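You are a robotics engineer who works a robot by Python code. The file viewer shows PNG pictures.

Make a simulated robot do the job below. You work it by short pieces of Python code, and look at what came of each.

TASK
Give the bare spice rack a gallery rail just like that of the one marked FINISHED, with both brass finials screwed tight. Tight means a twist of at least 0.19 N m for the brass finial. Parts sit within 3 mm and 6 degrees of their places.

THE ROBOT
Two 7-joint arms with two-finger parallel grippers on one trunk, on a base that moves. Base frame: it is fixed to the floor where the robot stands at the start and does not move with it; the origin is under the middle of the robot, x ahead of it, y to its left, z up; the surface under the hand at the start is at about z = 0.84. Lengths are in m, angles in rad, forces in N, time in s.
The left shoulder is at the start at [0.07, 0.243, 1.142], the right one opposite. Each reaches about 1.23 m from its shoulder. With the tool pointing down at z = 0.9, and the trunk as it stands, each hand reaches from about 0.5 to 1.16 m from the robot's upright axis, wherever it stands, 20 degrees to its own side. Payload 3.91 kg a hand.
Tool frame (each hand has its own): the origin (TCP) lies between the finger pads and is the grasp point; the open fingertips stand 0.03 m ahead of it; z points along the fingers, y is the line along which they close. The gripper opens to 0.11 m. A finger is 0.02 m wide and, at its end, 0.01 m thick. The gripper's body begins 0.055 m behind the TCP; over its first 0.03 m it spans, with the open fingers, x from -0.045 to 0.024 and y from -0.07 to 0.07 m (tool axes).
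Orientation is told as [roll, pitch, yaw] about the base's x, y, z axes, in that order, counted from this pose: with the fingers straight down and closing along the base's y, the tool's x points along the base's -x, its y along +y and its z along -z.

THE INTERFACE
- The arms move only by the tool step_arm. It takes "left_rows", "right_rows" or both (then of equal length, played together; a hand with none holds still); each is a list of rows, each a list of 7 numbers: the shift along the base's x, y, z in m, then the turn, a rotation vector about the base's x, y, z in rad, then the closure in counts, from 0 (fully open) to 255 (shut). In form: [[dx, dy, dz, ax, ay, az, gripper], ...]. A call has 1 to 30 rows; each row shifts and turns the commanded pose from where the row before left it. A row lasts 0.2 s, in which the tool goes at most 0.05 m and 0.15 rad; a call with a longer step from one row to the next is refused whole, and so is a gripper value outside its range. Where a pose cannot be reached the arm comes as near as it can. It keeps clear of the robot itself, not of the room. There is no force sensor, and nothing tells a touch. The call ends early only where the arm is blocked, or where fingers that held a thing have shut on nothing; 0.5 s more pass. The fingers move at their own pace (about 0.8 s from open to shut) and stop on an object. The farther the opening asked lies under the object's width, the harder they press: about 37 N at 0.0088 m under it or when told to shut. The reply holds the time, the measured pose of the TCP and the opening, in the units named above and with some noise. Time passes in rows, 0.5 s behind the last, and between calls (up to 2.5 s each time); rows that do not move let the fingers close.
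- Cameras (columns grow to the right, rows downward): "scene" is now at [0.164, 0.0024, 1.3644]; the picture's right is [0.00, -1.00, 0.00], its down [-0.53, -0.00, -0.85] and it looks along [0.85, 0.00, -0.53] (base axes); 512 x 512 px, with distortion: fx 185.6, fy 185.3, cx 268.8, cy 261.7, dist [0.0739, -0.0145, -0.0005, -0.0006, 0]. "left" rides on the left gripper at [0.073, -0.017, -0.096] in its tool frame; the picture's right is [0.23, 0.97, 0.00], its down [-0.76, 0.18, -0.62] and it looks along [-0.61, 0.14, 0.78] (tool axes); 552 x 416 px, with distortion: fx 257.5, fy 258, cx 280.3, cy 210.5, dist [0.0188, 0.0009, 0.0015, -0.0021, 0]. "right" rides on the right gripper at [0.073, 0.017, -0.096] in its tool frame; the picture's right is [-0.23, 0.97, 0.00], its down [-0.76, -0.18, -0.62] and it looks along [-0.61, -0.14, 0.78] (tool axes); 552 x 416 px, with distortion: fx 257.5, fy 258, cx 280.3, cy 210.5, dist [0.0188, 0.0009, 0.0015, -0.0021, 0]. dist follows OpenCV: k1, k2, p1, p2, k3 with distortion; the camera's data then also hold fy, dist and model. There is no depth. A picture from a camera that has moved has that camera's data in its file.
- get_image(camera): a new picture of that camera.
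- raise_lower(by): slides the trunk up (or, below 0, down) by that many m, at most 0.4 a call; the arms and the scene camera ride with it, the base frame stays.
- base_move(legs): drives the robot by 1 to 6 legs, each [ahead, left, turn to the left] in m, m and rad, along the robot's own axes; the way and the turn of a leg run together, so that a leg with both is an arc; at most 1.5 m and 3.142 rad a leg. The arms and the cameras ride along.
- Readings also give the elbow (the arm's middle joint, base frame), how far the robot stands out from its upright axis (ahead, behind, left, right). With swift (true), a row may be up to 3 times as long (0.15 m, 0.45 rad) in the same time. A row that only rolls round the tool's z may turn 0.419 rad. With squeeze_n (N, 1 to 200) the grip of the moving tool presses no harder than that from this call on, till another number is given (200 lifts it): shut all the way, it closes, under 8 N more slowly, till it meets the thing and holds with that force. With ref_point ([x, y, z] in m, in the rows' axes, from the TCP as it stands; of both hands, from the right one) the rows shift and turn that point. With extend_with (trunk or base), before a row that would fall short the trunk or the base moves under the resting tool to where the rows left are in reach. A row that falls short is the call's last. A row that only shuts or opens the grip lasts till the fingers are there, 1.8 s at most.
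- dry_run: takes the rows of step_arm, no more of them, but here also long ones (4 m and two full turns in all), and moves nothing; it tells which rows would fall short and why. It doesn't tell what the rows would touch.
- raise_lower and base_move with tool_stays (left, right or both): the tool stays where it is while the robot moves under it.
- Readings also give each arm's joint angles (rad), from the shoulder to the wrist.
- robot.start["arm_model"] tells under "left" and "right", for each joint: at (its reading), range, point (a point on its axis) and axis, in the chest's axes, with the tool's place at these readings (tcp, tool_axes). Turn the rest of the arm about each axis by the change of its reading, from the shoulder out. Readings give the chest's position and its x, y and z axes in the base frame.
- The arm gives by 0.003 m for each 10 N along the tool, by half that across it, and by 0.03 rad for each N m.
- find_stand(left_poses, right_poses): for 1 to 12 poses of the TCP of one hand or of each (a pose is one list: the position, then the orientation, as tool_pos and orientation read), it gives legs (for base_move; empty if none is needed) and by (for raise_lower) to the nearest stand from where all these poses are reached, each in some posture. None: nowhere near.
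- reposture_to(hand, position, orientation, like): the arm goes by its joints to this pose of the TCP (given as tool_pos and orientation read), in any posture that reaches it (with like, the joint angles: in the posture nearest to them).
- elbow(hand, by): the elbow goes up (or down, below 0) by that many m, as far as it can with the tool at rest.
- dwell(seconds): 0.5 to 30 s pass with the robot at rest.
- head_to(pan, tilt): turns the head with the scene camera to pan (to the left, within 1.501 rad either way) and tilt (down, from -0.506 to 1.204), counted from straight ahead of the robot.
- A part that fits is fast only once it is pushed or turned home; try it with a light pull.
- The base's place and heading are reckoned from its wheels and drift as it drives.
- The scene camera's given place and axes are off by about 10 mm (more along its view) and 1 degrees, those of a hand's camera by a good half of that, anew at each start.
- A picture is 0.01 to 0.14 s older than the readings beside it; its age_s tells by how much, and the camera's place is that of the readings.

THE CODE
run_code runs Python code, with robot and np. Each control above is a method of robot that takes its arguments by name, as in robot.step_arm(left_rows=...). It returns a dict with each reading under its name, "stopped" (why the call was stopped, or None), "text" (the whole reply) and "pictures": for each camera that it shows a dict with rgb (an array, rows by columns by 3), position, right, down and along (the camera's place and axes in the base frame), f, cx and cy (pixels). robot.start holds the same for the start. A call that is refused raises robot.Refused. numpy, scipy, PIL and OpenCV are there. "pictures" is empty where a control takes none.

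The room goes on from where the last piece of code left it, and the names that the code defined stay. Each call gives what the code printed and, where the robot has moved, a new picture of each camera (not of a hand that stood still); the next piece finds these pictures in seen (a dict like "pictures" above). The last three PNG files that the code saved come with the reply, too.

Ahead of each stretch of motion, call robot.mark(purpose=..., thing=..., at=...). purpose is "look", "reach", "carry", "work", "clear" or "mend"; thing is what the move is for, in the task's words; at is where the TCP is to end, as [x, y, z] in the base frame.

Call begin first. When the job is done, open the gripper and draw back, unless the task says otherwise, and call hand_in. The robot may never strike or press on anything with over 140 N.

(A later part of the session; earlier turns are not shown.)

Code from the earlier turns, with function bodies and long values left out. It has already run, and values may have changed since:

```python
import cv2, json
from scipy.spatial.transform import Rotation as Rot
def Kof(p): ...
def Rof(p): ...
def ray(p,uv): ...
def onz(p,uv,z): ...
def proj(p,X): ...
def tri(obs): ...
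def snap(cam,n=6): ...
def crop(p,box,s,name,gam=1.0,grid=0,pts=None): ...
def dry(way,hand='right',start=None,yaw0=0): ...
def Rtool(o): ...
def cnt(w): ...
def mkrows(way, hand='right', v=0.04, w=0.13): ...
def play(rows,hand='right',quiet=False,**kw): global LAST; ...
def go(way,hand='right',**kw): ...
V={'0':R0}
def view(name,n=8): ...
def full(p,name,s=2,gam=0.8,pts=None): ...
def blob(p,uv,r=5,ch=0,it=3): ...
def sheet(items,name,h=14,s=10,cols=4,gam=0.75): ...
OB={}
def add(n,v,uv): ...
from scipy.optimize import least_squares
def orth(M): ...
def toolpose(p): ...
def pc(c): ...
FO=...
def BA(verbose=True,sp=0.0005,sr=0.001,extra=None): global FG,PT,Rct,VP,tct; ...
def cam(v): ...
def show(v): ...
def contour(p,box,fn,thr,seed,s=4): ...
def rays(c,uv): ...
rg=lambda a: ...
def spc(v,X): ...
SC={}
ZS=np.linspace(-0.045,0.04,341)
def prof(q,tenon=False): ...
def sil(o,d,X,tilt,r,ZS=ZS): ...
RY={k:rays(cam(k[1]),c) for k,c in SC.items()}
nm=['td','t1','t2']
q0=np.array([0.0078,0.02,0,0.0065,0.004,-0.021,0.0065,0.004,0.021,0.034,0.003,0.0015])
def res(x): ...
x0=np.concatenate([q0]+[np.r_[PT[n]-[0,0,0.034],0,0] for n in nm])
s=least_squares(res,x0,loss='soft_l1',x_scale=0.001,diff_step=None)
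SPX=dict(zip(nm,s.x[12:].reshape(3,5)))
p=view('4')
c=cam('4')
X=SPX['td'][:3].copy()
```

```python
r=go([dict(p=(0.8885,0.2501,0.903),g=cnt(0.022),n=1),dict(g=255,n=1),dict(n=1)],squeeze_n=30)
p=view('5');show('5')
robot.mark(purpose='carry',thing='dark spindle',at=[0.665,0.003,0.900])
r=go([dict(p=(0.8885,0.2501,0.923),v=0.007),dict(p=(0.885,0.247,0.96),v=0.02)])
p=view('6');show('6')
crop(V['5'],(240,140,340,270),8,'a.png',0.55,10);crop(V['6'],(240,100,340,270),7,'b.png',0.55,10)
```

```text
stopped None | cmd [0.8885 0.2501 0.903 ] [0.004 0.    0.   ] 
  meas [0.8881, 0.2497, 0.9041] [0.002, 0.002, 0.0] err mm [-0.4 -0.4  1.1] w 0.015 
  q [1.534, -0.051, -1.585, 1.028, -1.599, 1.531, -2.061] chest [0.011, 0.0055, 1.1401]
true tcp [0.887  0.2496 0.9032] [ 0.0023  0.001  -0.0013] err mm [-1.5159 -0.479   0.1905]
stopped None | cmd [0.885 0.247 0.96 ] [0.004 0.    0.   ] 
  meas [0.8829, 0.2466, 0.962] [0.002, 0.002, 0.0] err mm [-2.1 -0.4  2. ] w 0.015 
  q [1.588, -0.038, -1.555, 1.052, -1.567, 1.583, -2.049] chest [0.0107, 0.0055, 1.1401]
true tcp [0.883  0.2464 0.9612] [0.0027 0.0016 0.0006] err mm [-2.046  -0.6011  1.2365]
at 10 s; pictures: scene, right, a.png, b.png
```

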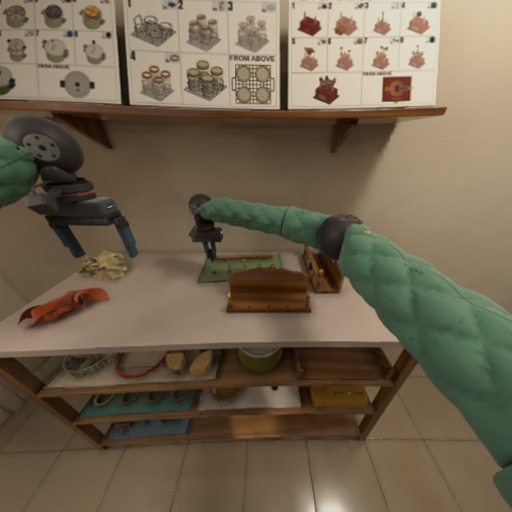

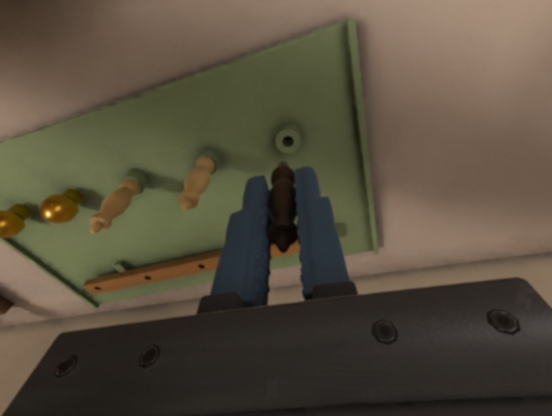

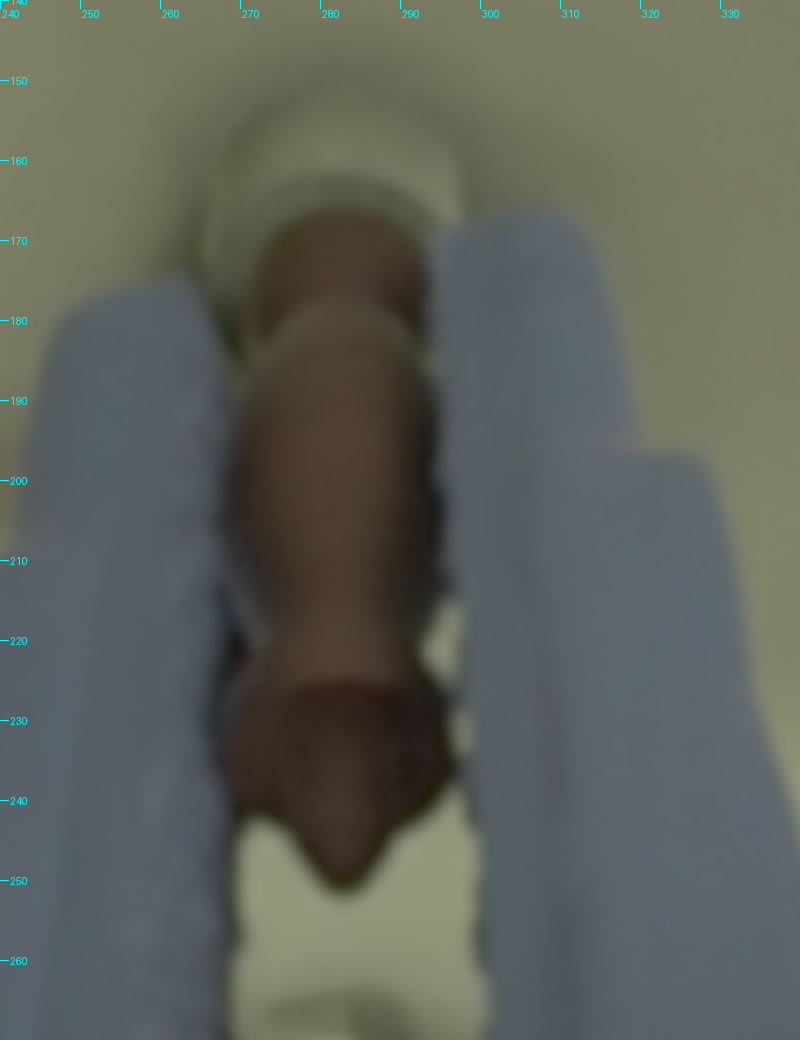

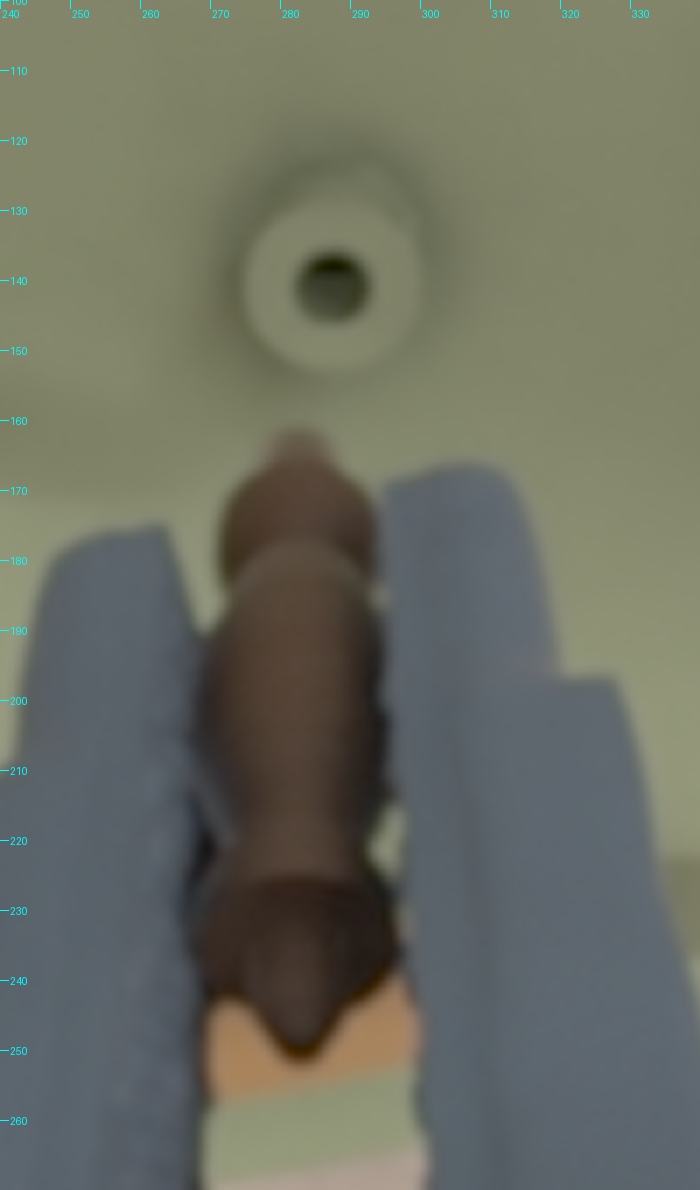

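```python
def onx(p,uv,x):
    o,d=ray(p,uv); return o+d*(x-o[0])/d[0]
print('back foot L',onz(cam('1'),(417,100),0.8565),onz(cam('0'),(494,107),0.8565))
print('back top corner',tri([(cam('0'),(531.5,125)),(cam('1'),(449.5,122.5)),(cam('2'),(291,45))]))
for uv in [(250,184),(280,181),(310,176),(360,162),(400,147)]: print(uv,onx(cam('1'),uv,0.76))
for uv in [(0,145),(50,133),(100,119),(150,105),(200,94),(250,80),(294,67)]: print(uv,onx(cam('2'),uv,0.76))
for z in (0.856,0.858,0.86,0.862):
    X=onz(cam('6'),(287.5,141.0),z);a,b=toolpose(V['5']);print(X,proj(cam('5'),X),(X-a)@b)
th=np.linspace(0,2*np.pi,24,endpoint=False);circ=np.c_[np.cos(th),np.sin(th),0*th]
X=onz(cam('6'),(287.5,141.0),0.859)
sheet([(v,V[v],proj(cam(v),np.vstack([X,X+0.0098*circ,X+0.004*circ]))) for v in '3456'],'a.png',h=25,s=10,cols=2,gam=0.6)
```

```text
back foot L [0.7435 0.1524 0.8565] [0.7425 0.1518 0.8565]
back top corner (array([0.742 , 0.1512, 0.9351]), [0.0005128790710386615, 6.952005057977011e-05, 0.000581883865087882])
(250, 184) [ 0.76   -0.0497  0.9472]
(280, 181) [ 0.76   -0.0168  0.9526]
(310, 176) [0.76   0.0144 0.9538]
(360, 162) [0.76   0.0659 0.9451]
(400, 147) [0.76   0.1093 0.9305]
(0, 145) [ 0.76   -0.0874  0.9201]
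(50, 133) [ 0.76   -0.0437  0.9183]
(100, 119) [ 0.76   -0.0055  0.9097]
(150, 105) [0.76   0.0341 0.9017]
(200, 94) [0.76   0.0779 0.9062]
(250, 80) [0.76   0.1167 0.9   ]
(294, 67) [0.76   0.1508 0.8924]
[0.8895 0.2491 0.856 ] [[282.5837 174.6153]] [-0.0026 -0.0007  0.0472]
[0.8887 0.2492 0.858 ] [[282.5136 175.0726]] [-0.0018 -0.0005  0.0452]
[0.8879 0.2494 0.86  ] [[282.4415 175.5425]] [-0.0009 -0.0004  0.0432]
[0.887  0.2495 0.862 ] [[282.3675 176.0254]] [-0.0001 -0.0002  0.0412]
at 10 s; pictures: a.png
```

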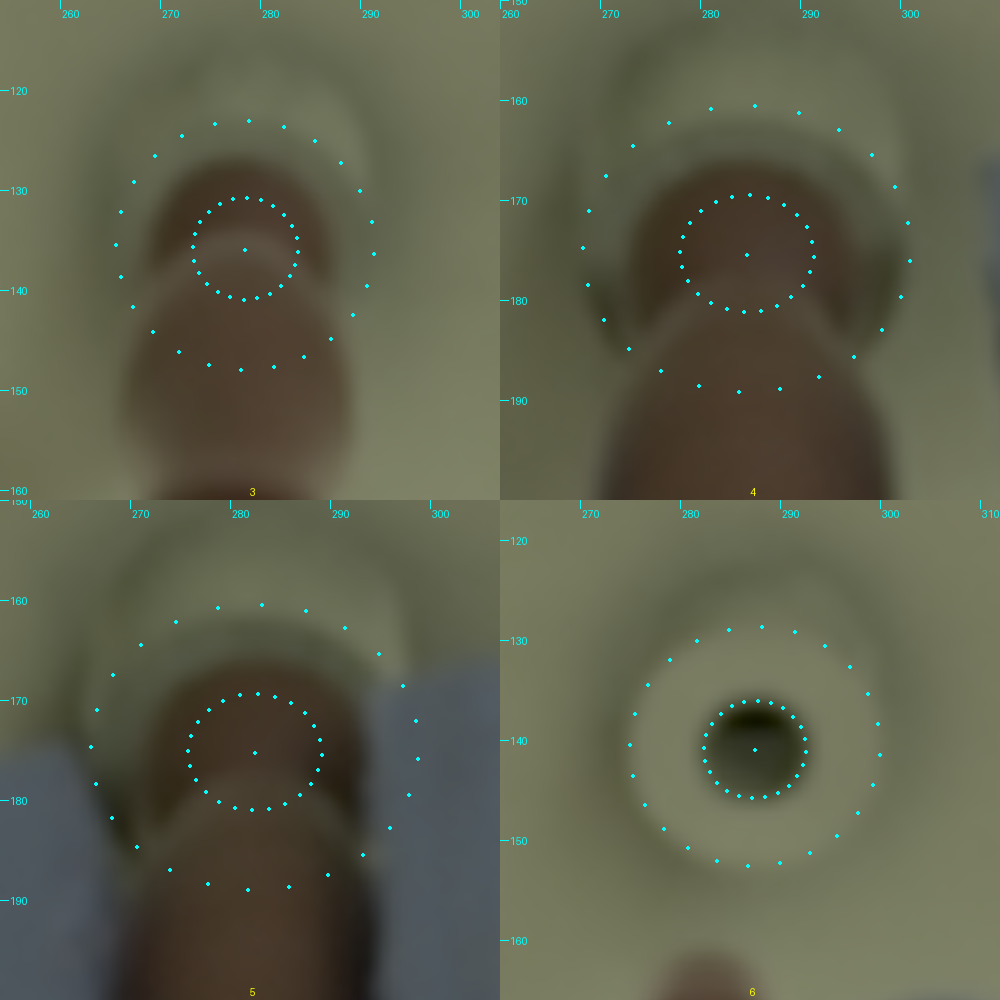

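```python
r=go([dict(p=(0.865,0.225,1.0),n=1),dict(p=(0.84,0.195,1.03),n=1),dict(p=(0.78,0.13,1.05),n=2),dict(p=(0.715,0.06,1.045),n=2),dict(p=(0.68,0.02,1.0),n=2),dict(p=(0.667,0.004,0.955),n=2),dict(p=(0.666,0.003,0.93),n=2)])
p=view('7');show('7');full(p,'a.png')
crop(p,(240,120,340,270),7,'b.png',0.55,10,proj(cam('7'),PT['hM']))
```

```text
stopped None | cmd [0.666 0.003 0.93 ] [0.004 0.    0.   ] 
  meas [0.6649, 0.002, 0.9311] [0.002, 0.002, 0.0] err mm [-1.1 -1.   1.1] w 0.015 
  q [1.536, 0.543, -1.56, 1.981, -1.607, 1.571, -1.703] chest [0.0104, 0.0039, 1.1405]
true tcp [0.6646 0.0026 0.9313] [0.0017 0.0017 0.0007] err mm [-1.351  -0.3829  1.347 ]
at 13 s; pictures: scene, right, a.png, b.png
```

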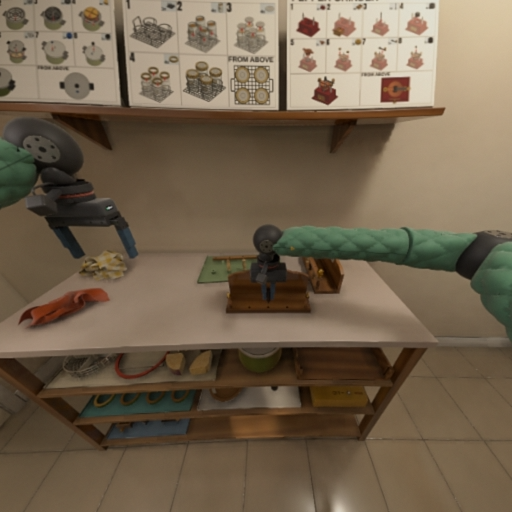

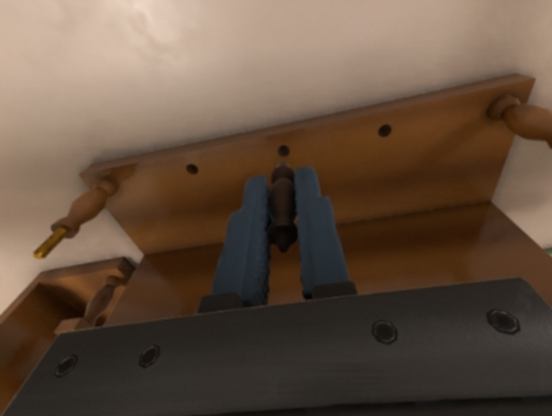

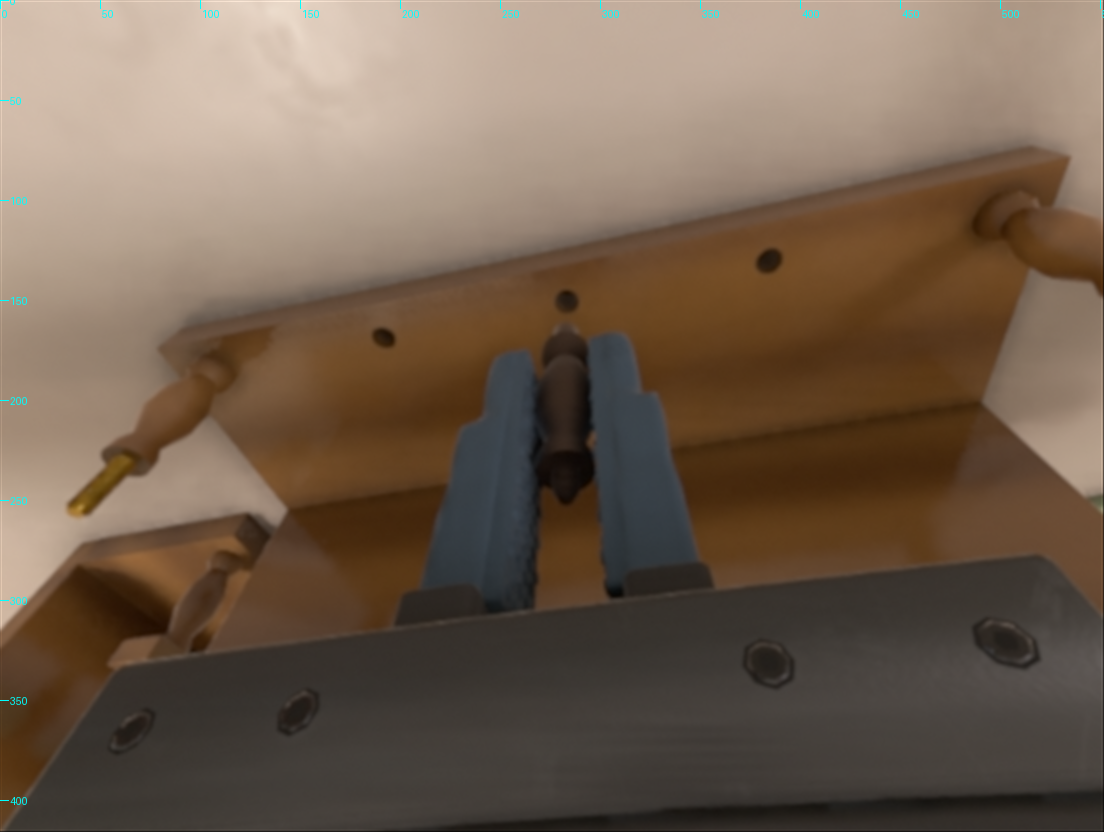

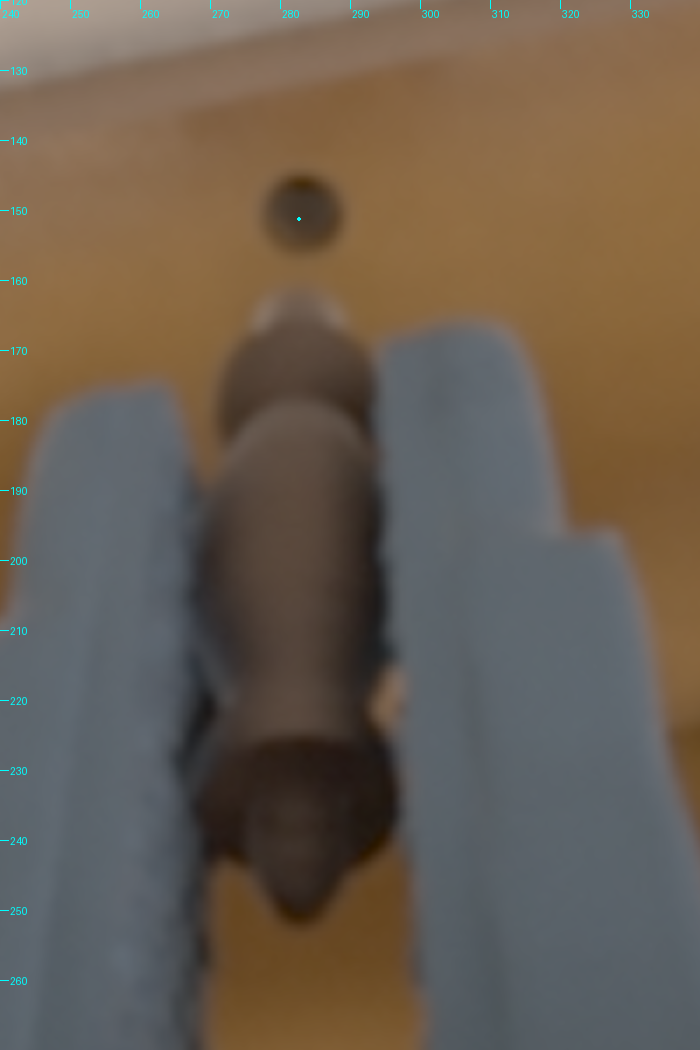

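```python
for n,uv,r in [('hR',(192,168.7),8),('hM',(283.2,150.5),8.5),('hL',(384.7,130.2),9)]:
    add(n,'7',blob(V['7'],uv,r));print(OB[n]['7'])
add('sR','7',(38.8,254.6));add('t1','4',(137,281));add('t2','4',(12.5,307.7));add('td','4',(285.2,249.7))
FO+=[(1,-0.01485,(250.6,177.2)),(1,0.01485,(307.9,166.2)),(1,-0.0075,(263.7,174.5)),(1,0.0075,(294,168.8))]
for n,uv,r in [('r1',(97,288),3.3),('r2',(148,277),3.8),('r3',(203,265),4.3)]:
    add(n,'6',blob(V['6'],proj(cam('6'),PT[n])[0],r))
sheet([(n+v,V[v],OB[n][v]) for n,v in [('hR','7'),('hM','7'),('hL','7'),('sR','7'),('t1','4'),('t2','4'),('td','4'),('r1','6'),('r2','6'),('r3','6')]],'a.png',h=14,s=10,cols=4)
BA()
a,b=VP['7'];print('hole in tool',(PT['hM']-a)@b*1000)
```

```text
[191.8542 168.5345]
[283.3371 150.3315]
[384.3801 130.1689]
hR [ 0.6646 -0.0643  0.8558]  0:(0.1,0.2) 1:(-0.2,-0.0) 7:(0.1,-0.1)
hM [0.6651 0.0032 0.8558]  0:(-0.1,0.1) 1:(0.2,-0.1) 7:(-0.0,0.1)
hL [0.6656 0.0707 0.8561]  0:(-0.2,0.0) 1:(0.1,-0.1) 7:(0.0,0.1)
r1 [ 1.0159 -0.0069  0.8662]  0:(-0.0,-0.3) 1:(-0.0,-0.1) 3:(0.1,0.0) 6:(-0.0,0.1)
r2 [1.0103 0.0609 0.8669]  0:(-0.1,0.0) 2:(0.1,-0.0) 3:(0.0,0.0) 6:(-0.1,0.0)
r5 [0.9948 0.2622 0.8675]  0:(-0.1,-0.1) 1:(0.1,0.0) 2:(0.1,-0.0) 3:(-0.0,0.1)
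r3 [1.0055 0.1279 0.8667]  1:(0.0,0.0) 2:(-0.0,0.0) 6:(0.0,-0.0)
r4 [1.0001 0.1951 0.867 ]  1:(0.0,0.1) 3:(-0.0,-0.0)
fd [ 0.9019 -0.1949  0.9141]  0:(-0.0,-0.1) 2:(0.0,0.1)
finR [ 0.9065 -0.0193  0.8685]  0:(0.0,0.3) 1:(-0.0,-0.1) 2:(-0.0,-0.1)
ffn [ 0.7667 -0.1974  0.9346]  0:(-0.0,-0.4) 1:(0.0,0.3)
sR [ 0.6644 -0.1322  0.9245]  0:(0.0,0.4) 1:(0.0,-0.2) 7:(-0.0,-0.0)
sL [0.6656 0.1366 0.9262]  0:(0.1,-0.2) 1:(-0.0,0.1)
t1 [0.892  0.1798 0.9194]  0:(0.3,-0.1) 1:(-0.1,-0.2) 3:(-0.3,0.3) 4:(0.2,-0.1)
t2 [0.8972 0.1097 0.9196]  1:(-0.1,-0.1) 2:(-0.1,-0.1) 3:(0.2,-0.1) 4:(-0.0,0.2)
td [0.8868 0.2494 0.9192]  1:(0.2,0.8) 2:(-0.1,0.3) 3:(0.1,-0.1) 4:(-0.1,-0.2)
he [ 0.0054  0.0043 -0.0078  0.0029 -0.0005  0.0065  0.0096  0.0298  0.0007] 
sd [0.002  0.0024 0.0018 0.0005 0.0003 0.0011 0.0001 0.001  0.0001] cost 21.288794488178972
0 [-0.0653 -0.1066 -0.2952 -0.4186  0.4055  0.6005]
1 [-0.3922  0.3743  0.3807  1.013   0.1969 -0.589 ]
2 [ 0.4206 -0.3228  0.1167  0.0725 -0.1921 -0.182 ]
3 [ 0.1855  0.1029 -0.0328  0.1822 -0.0543  0.3412]
4 [-0.3976  0.1687 -0.7169 -0.4393 -0.0539  0.2575]
6 [-0.0096 -0.2616  0.3557 -0.4698 -0.1771 -0.0957]
7 [ 0.2463  0.0471  0.0922  0.1325 -0.1166 -0.1856]
hole in tool [-0.3538  0.4056 75.6744]
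at 13 s; pictures: a.png
```

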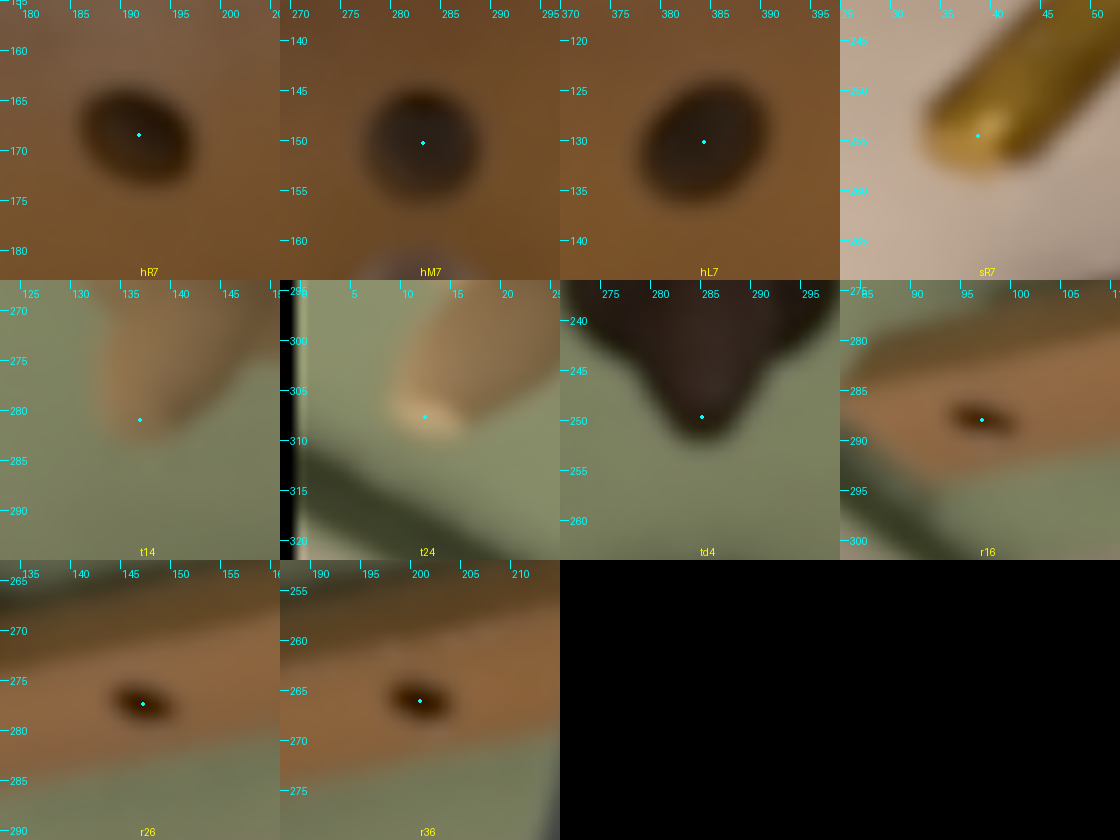

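```python
def intool(v,X):
    a,b=VP[v] if v in VP else toolpose(V[v]);return (np.array(X)-a)@b
def refit(v,names,sp=0.0006,sr=0.001):
    # pose of one view from known points
    a,b=toolpose(V[v])
    def res(x):
        R=Rot.from_rotvec(x[3:]).as_matrix()@b
        return np.concatenate([x[:3]/sp,x[3:]/sr]+[(pc(((PT[n]-a-x[:3])@R-tct)@Rct)[0]-OB[n][v])/0.25 for n in names])
    s=least_squares(res,np.zeros(6),x_scale=0.001);VP[v]=(a+s.x[:3],Rot.from_rotvec(s.x[3:]).as_matrix()@b);print('refit',s.x*1000,s.fun[6:]*0.25)
def holes(v,names):
    for n in names: add(n,v,blob(V[v],proj(cam(v),PT[n])[0],9.5,it=5))
    refit(v,names)
r=go([dict(p=(0.6663,0.0034,0.9115),n=2)])
p=view('8');show('8');holes('8',['hR','hL']);print(intool('8',PT['hM'])*1000)
crop(p,(250,135,320,205),12,'b.png',0.55,10,proj(cam('8'),PT['hM']+0.004*circ))
```

```text
stopped None | cmd [0.6663 0.0034 0.9115] [0.004 0.    0.   ] 
  meas [0.6641, 0.0032, 0.9141] [0.002, 0.002, 0.0] err mm [-2.2 -0.2  2.6] w 0.015 
  q [1.517, 0.543, -1.573, 1.979, -1.632, 1.557, -1.703] chest [0.0104, 0.0038, 1.1406]
true tcp [0.6654 0.0033 0.9134] [ 0.0013 -0.0004 -0.    ] err mm [-0.8641 -0.0767  1.9054]
refit [-0.5491 -0.7033  0.4438 -0.2587  0.089   0.1117] [-0.1198  0.0665  0.0237 -0.0619]
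[-0.2257  0.5294 58.0846]
at 14 s; pictures: scene, right, b.png
```

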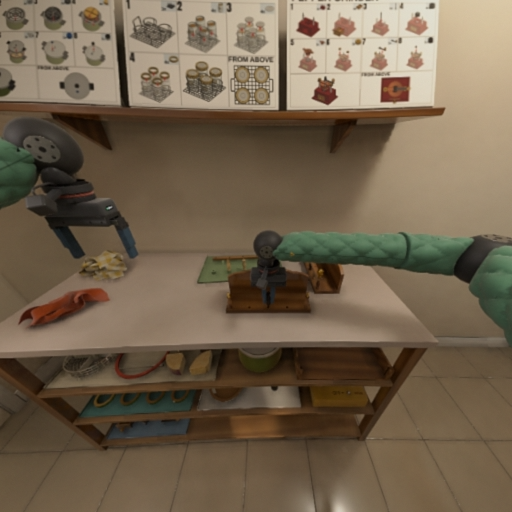

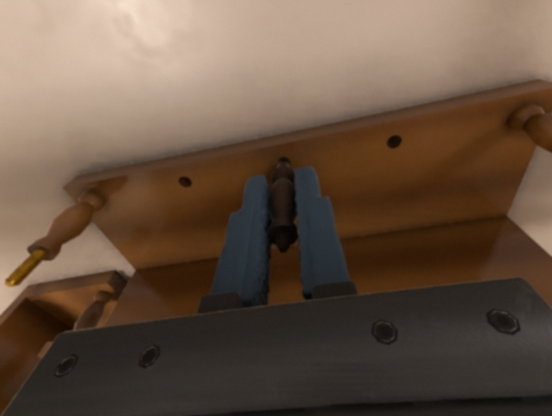

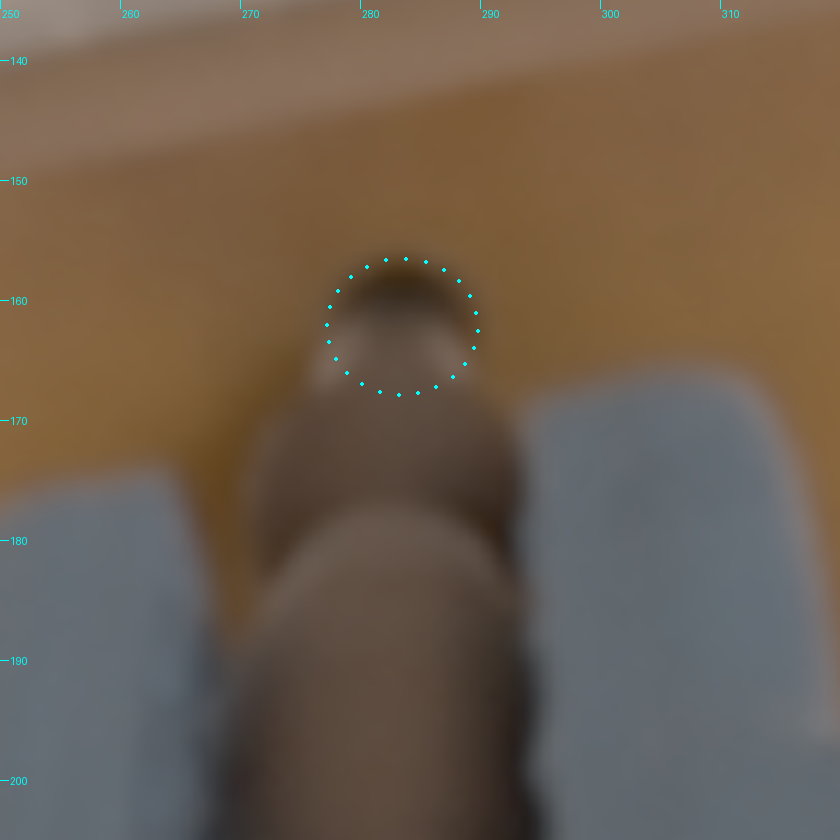

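```python
r=go([dict(p=(0.6665,0.0040,0.908),n=1),dict(p=(0.6665,0.0040,0.8932),n=5)])
p=view('9');show('9');holes('9',['hR','hL']);print(intool('9',PT['hM'])*1000)
crop(p,(240,140,340,270),8,'b.png',0.55,10)
```

```text
stopped None | cmd [0.6665 0.004  0.8932] [0.004 0.    0.   ] 
  meas [0.6642, 0.0029, 0.8969] [0.002, 0.002, 0.0] err mm [-2.3 -1.1  3.7] w 0.015 
  q [1.499, 0.543, -1.585, 1.976, -1.655, 1.543, -1.705] chest [0.0102, 0.0039, 1.1406]
true tcp [0.6644 0.002  0.8975] [0.0037 0.0013 0.0002] err mm [-2.1176 -2.034   4.3463]
refit [ 0.3362  0.9225 -0.6077  0.0001 -0.0376  0.3838] [ 0.1443  0.076  -0.0363 -0.0936]
[-0.4611  0.1708 41.1738]
at 15 s; pictures: scene, right, b.png
```

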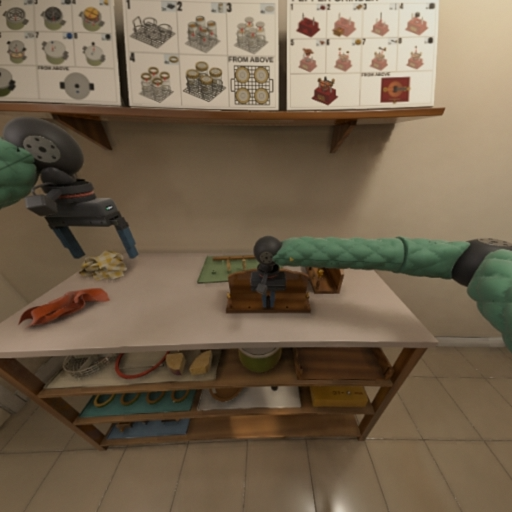

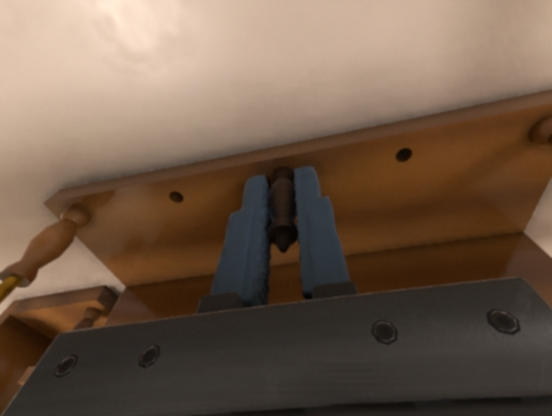

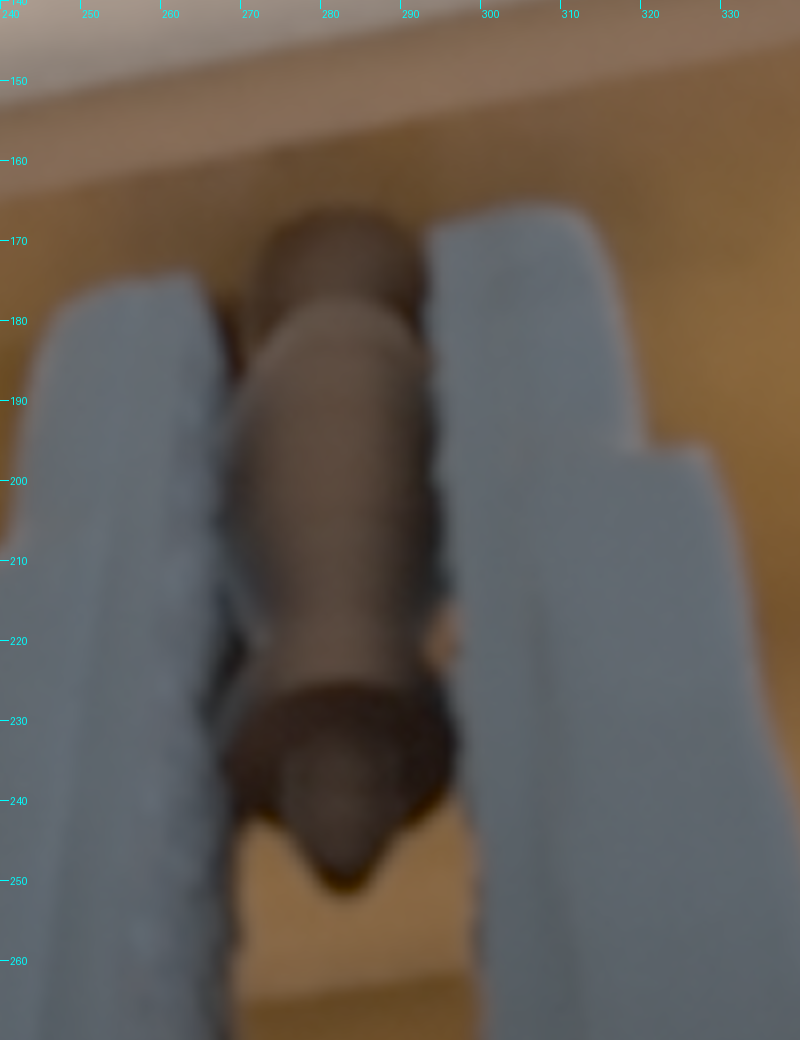

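```python
robot.mark(purpose='work',thing='dark spindle',at=[0.665,0.003,0.897])
r=go([dict(p=(0.6667,0.0041,0.8905),n=1)])
p=view('10');show('10');holes('10',['hR','hL']);print(intool('10',PT['hM'])*1000)
crop(p,(240,140,340,270),8,'b.png',0.55,10)
```

```text
stopped None | cmd [0.6667 0.0041 0.8905] [0.004 0.    0.   ] 
  meas [0.6642, 0.003, 0.8969] [-0.001, 0.0, -0.001] err mm [-2.5 -1.1  6.4] w 0.015 
  q [1.499, 0.539, -1.585, 1.974, -1.655, 1.545, -1.705] chest [0.01, 0.0025, 1.1406]
true tcp [0.6652 0.0025 0.8966] [ 0.0001 -0.0002  0.0001] err mm [-1.4771 -1.5907  6.1157]
refit [-0.464   0.5824  0.1311  0.0007  0.0526  0.1718] [-0.0128  0.0371  0.0552 -0.0679]
[-0.3632  0.1162 40.9817]
at 16 s; pictures: scene, b.png
```

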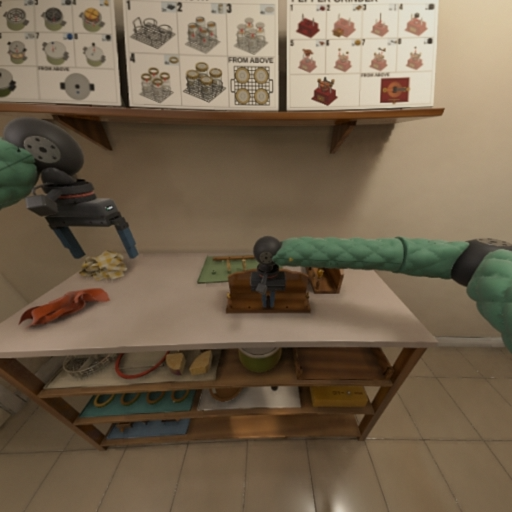

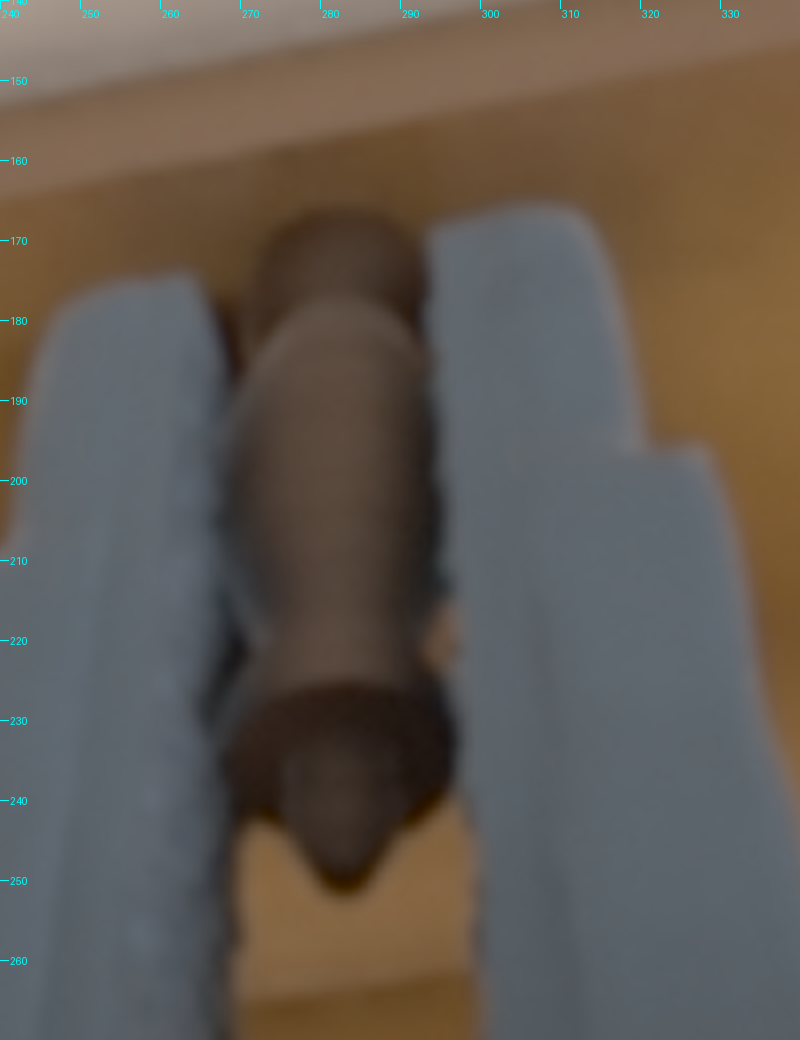

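```python
robot.mark(purpose='clear',thing='dark spindle',at=[0.666,0.004,0.965])
r=go([dict(p=(0.6665,0.0038,0.8955),n=1),dict(g=cnt(0.032),n=1),dict(p=(0.6665,0.0038,0.965),n=3)])
p=view('11');show('11');full(p,'a.png')
robot.mark(purpose='reach',thing='light spindle',at=[0.892,0.180,0.903])
r=go([dict(p=(0.69,0.025,1.0),n=1),dict(p=(0.72,0.05,1.025),n=1),dict(p=(0.79,0.10,1.03),n=2),dict(p=(0.865,0.16,1.005),n=2),dict(p=(0.8935,0.1803,0.962),n=2),dict(p=(0.8936,0.1805,0.903),n=3)])
p=view('12');show('12');c=cam('12');X=PT['t1'].copy();X[2]=0.887
print(intool('12',X)*1000)
crop(p,(240,140,340,270),8,'b.png',0.55,10,proj(c,[X+[0,0,z] for z in (-0.0225,0,0.0235,0.032)]))
```

```text
stopped None | cmd [0.6665 0.0038 0.965 ] [0.004 0.    0.   ] 
  meas [0.6644, 0.0033, 0.9663] [-0.001, 0.001, -0.001] err mm [-2.1 -0.5  1.3] w 0.0317 
  q [1.583, 0.541, -1.538, 1.979, -1.552, 1.6, -1.703] chest [0.0097, 0.0028, 1.1382]
true tcp [0.666  0.0029 0.9664] [-0.0006  0.002  -0.0013] err mm [-0.5155 -0.9465  1.3627]
stopped None | cmd [0.8936 0.1805 0.903 ] [0.004 0.    0.   ] 
  meas [0.8926, 0.1813, 0.9042] [-0.001, 0.001, 0.001] err mm [-1.   0.8  1.2] w 0.0317 
  q [1.529, 0.075, -1.58, 1.15, -1.609, 1.536, -2.065] chest [0.0124, 0.0044, 1.141]
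true tcp [0.8912 0.1811 0.9043] [-0.0011  0.0012  0.0003] err mm [-2.4144  0.6108  1.329 ]
[-0.8132 -1.2831 17.3295]
at 20 s; pictures: scene, right, a.png, b.png
```

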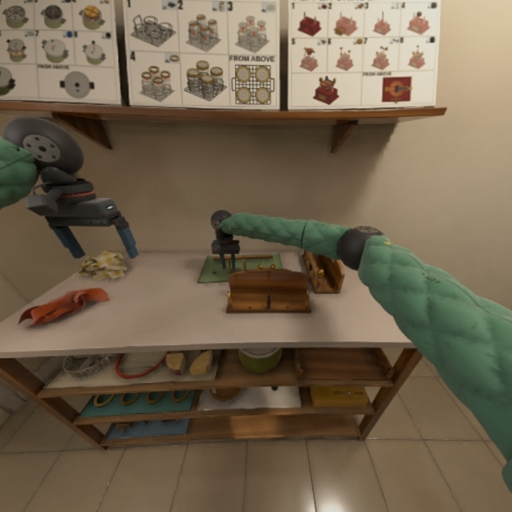

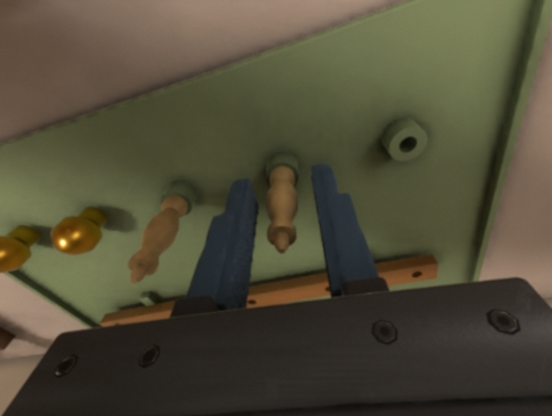

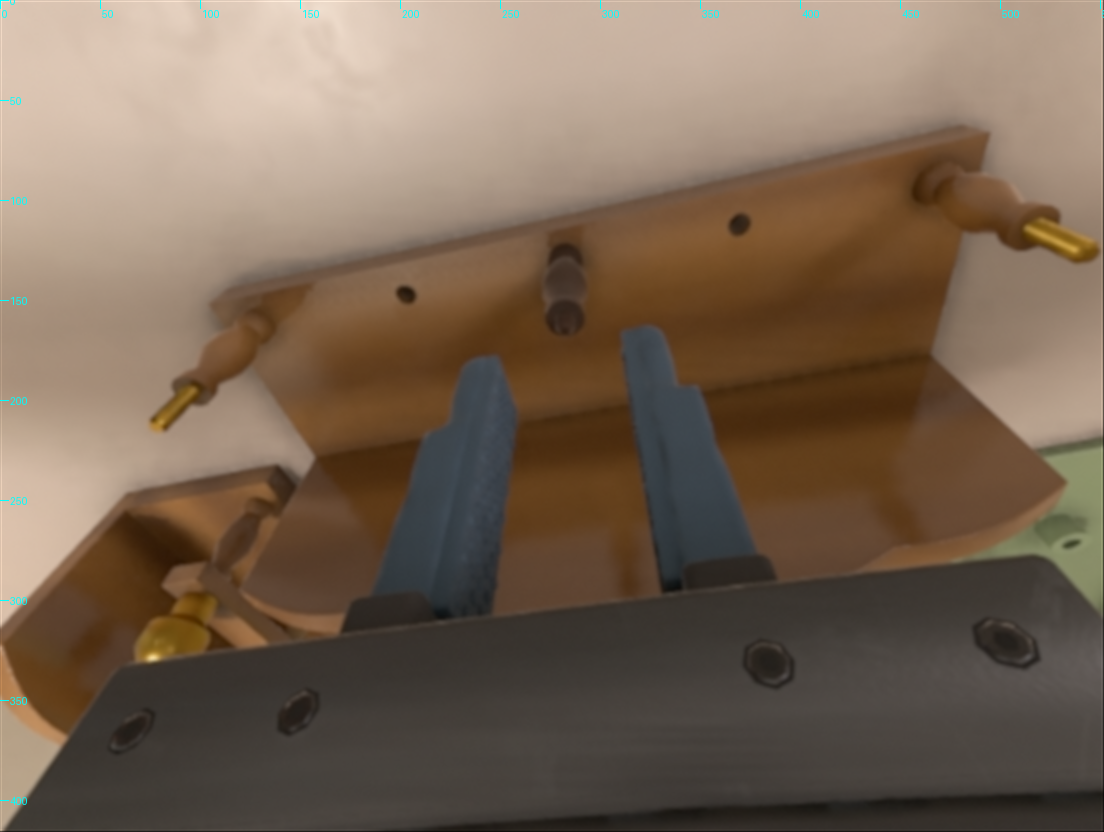

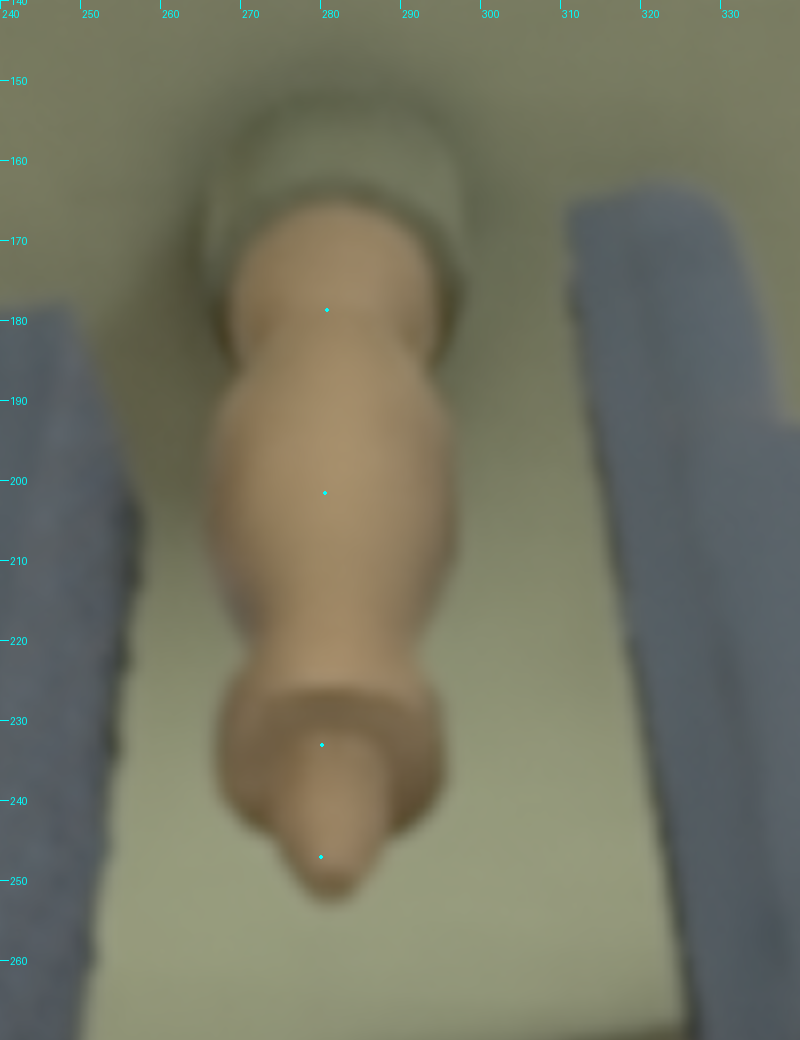

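```python
r=go([dict(p=(0.8942,0.1800,0.902),g=cnt(0.022),n=1),dict(g=255,n=1)])
p=view('13');show('13')
assert 0.012<r['right_width']<0.017
robot.mark(purpose='carry',thing='light spindle',at=[0.6656,0.0707,0.897])
r=go([dict(p=(0.8942,0.180,0.922),n=3),dict(p=(0.89,0.178,0.96),n=1),dict(p=(0.872,0.17,1.0),n=1),dict(p=(0.845,0.157,1.032),n=1),dict(p=(0.78,0.125,1.05),n=2),dict(p=(0.715,0.094,1.045),n=2),dict(p=(0.68,0.077,1.0),n=2),dict(p=(0.668,0.0715,0.955),n=2),dict(p=(0.667,0.0713,0.913),n=3)])
p=view('14');show('14');holes('14',['hR']);print(intool('14',PT['hL'])*1000)
crop(V['13'],(240,140,340,270),8,'a.png',0.55,10)
crop(p,(240,140,340,270),8,'b.png',0.55,10,proj(cam('14'),PT['hL']+0.004*circ))
```

```text
stopped None | cmd [0.8942 0.18   0.902 ] [0.004 0.    0.   ] 
  meas [0.8928, 0.1786, 0.902] [0.001, 0.001, -0.001] err mm [-1.4 -1.4  0. ] w 0.015 
  q [1.527, 0.077, -1.58, 1.15, -1.607, 1.532, -2.068] chest [0.0121, 0.0042, 1.141]
true tcp [0.8934 0.178  0.9022] [0.0025 0.0036 0.0024] err mm [-0.8015 -1.9809  0.1979]
stopped None | cmd [0.667  0.0713 0.913 ] [0.004 0.    0.   ] 
  meas [0.6658, 0.0707, 0.9147] [0.001, 0.001, 0.001] err mm [-1.2 -0.6  1.7] w 0.015 
  q [1.524, 0.417, -1.578, 1.908, -1.627, 1.555, -1.649] chest [0.0113, 0.003, 1.1414]
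true tcp [0.6651 0.0706 0.9142] [ 0.0032  0.0009 -0.0005] err mm [-1.8903 -0.7269  1.1832]
refit [ 0.318  -0.196   0.3602 -0.1667 -0.051   0.1194] [-0.0145  0.0607]
[-0.2192  0.1492 58.4406]
at 25 s; pictures: scene, right, a.png, b.png
```

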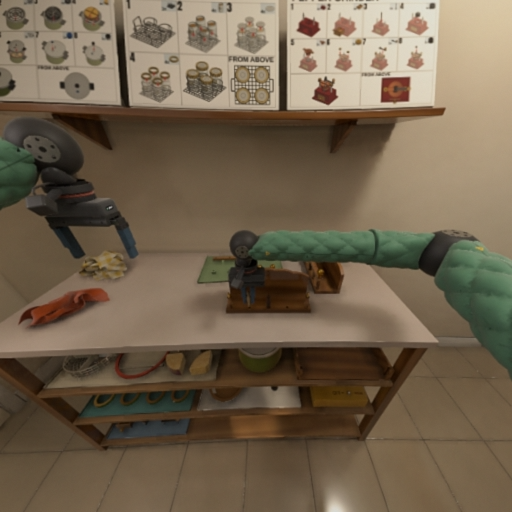

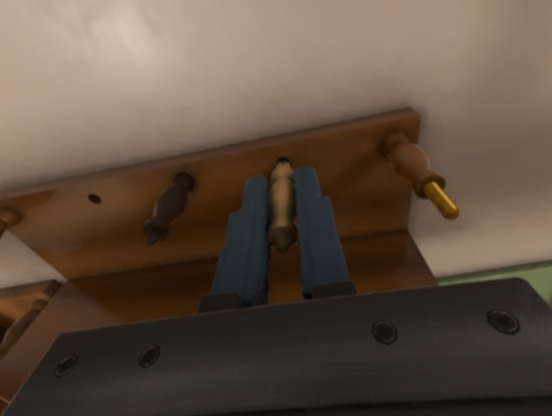

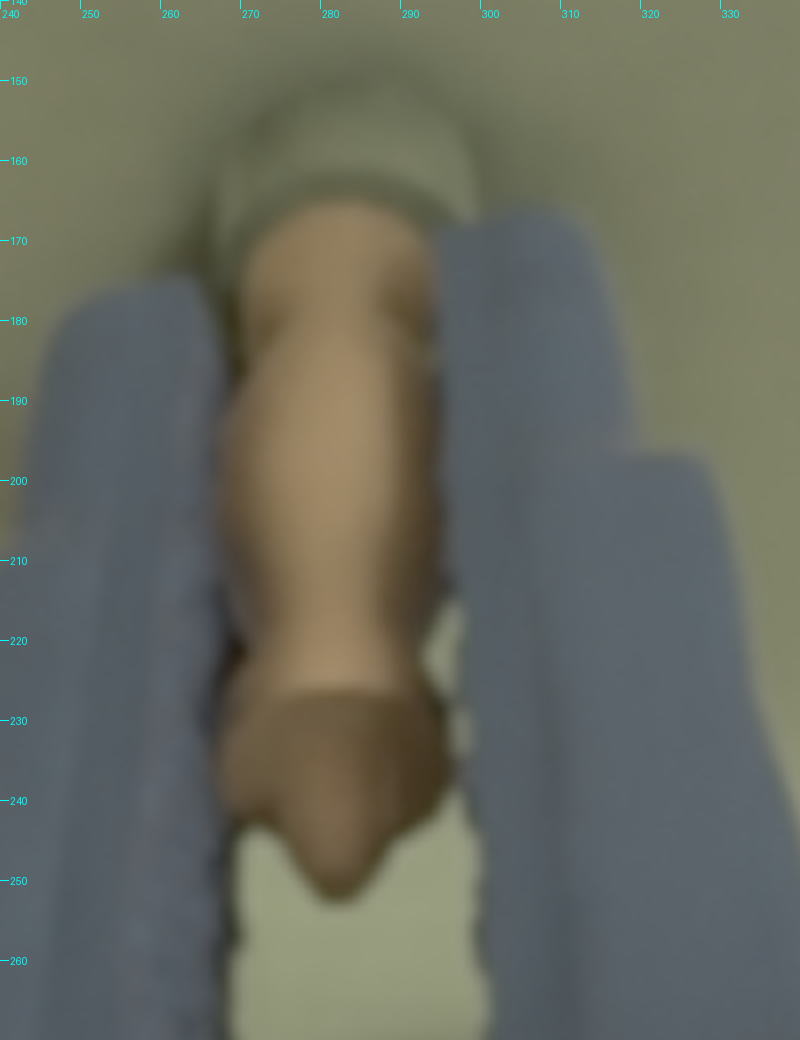

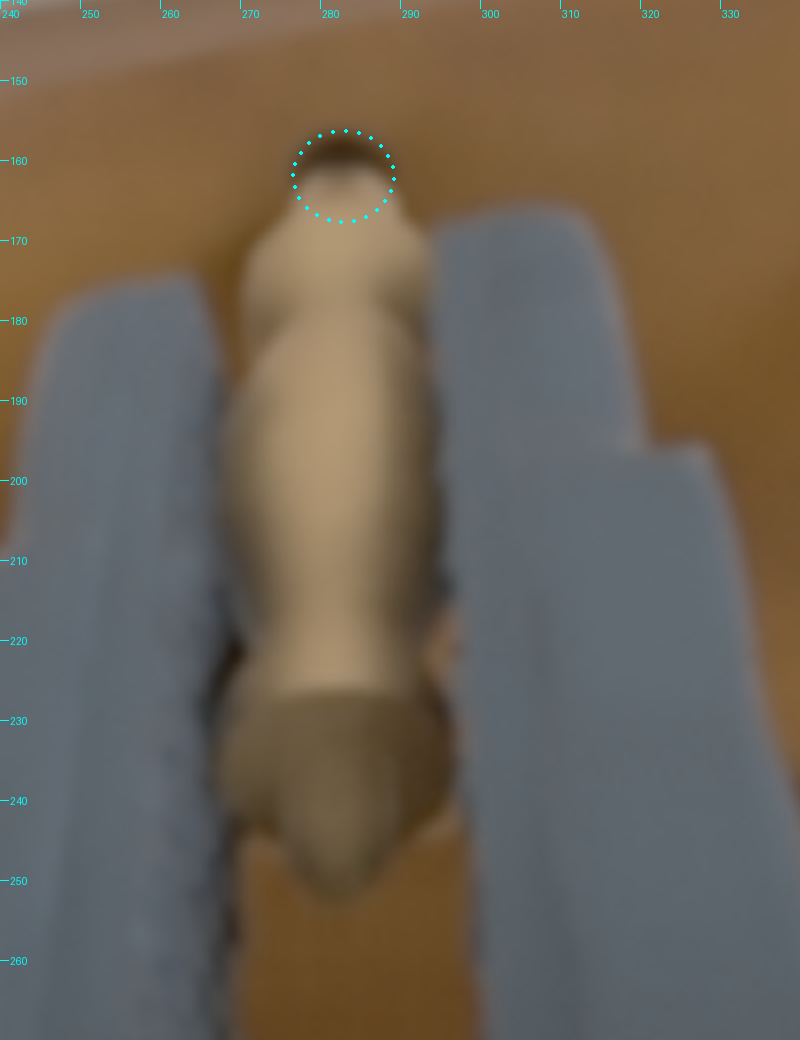

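```python
r=go([dict(p=(0.6671,0.0713,0.8915),n=6)])
p=view('15');show('15');holes('15',['hR']);print(intool('15',PT['hL'])*1000)
crop(p,(240,140,340,270),8,'b.png',0.55,10)
```

```text
stopped None | cmd [0.6671 0.0713 0.8915] [0.004 0.    0.   ] 
  meas [0.6651, 0.0697, 0.895] [-0.001, -0.002, -0.001] err mm [-2.  -1.6  3.5] w 0.015 
  q [1.506, 0.415, -1.593, 1.906, -1.653, 1.539, -1.649] chest [0.011, 0.0029, 1.1415]
true tcp [0.665  0.0687 0.8943] [ 0.0006 -0.0008 -0.0005] err mm [-2.1292 -2.5785  2.75  ]
refit [ 1.0363  0.0675  0.5227 -0.1859 -0.11    0.3827] [0.0317 0.1224]
[ 0.444   1.8971 38.67  ]
at 27 s; pictures: scene, right, b.png
```

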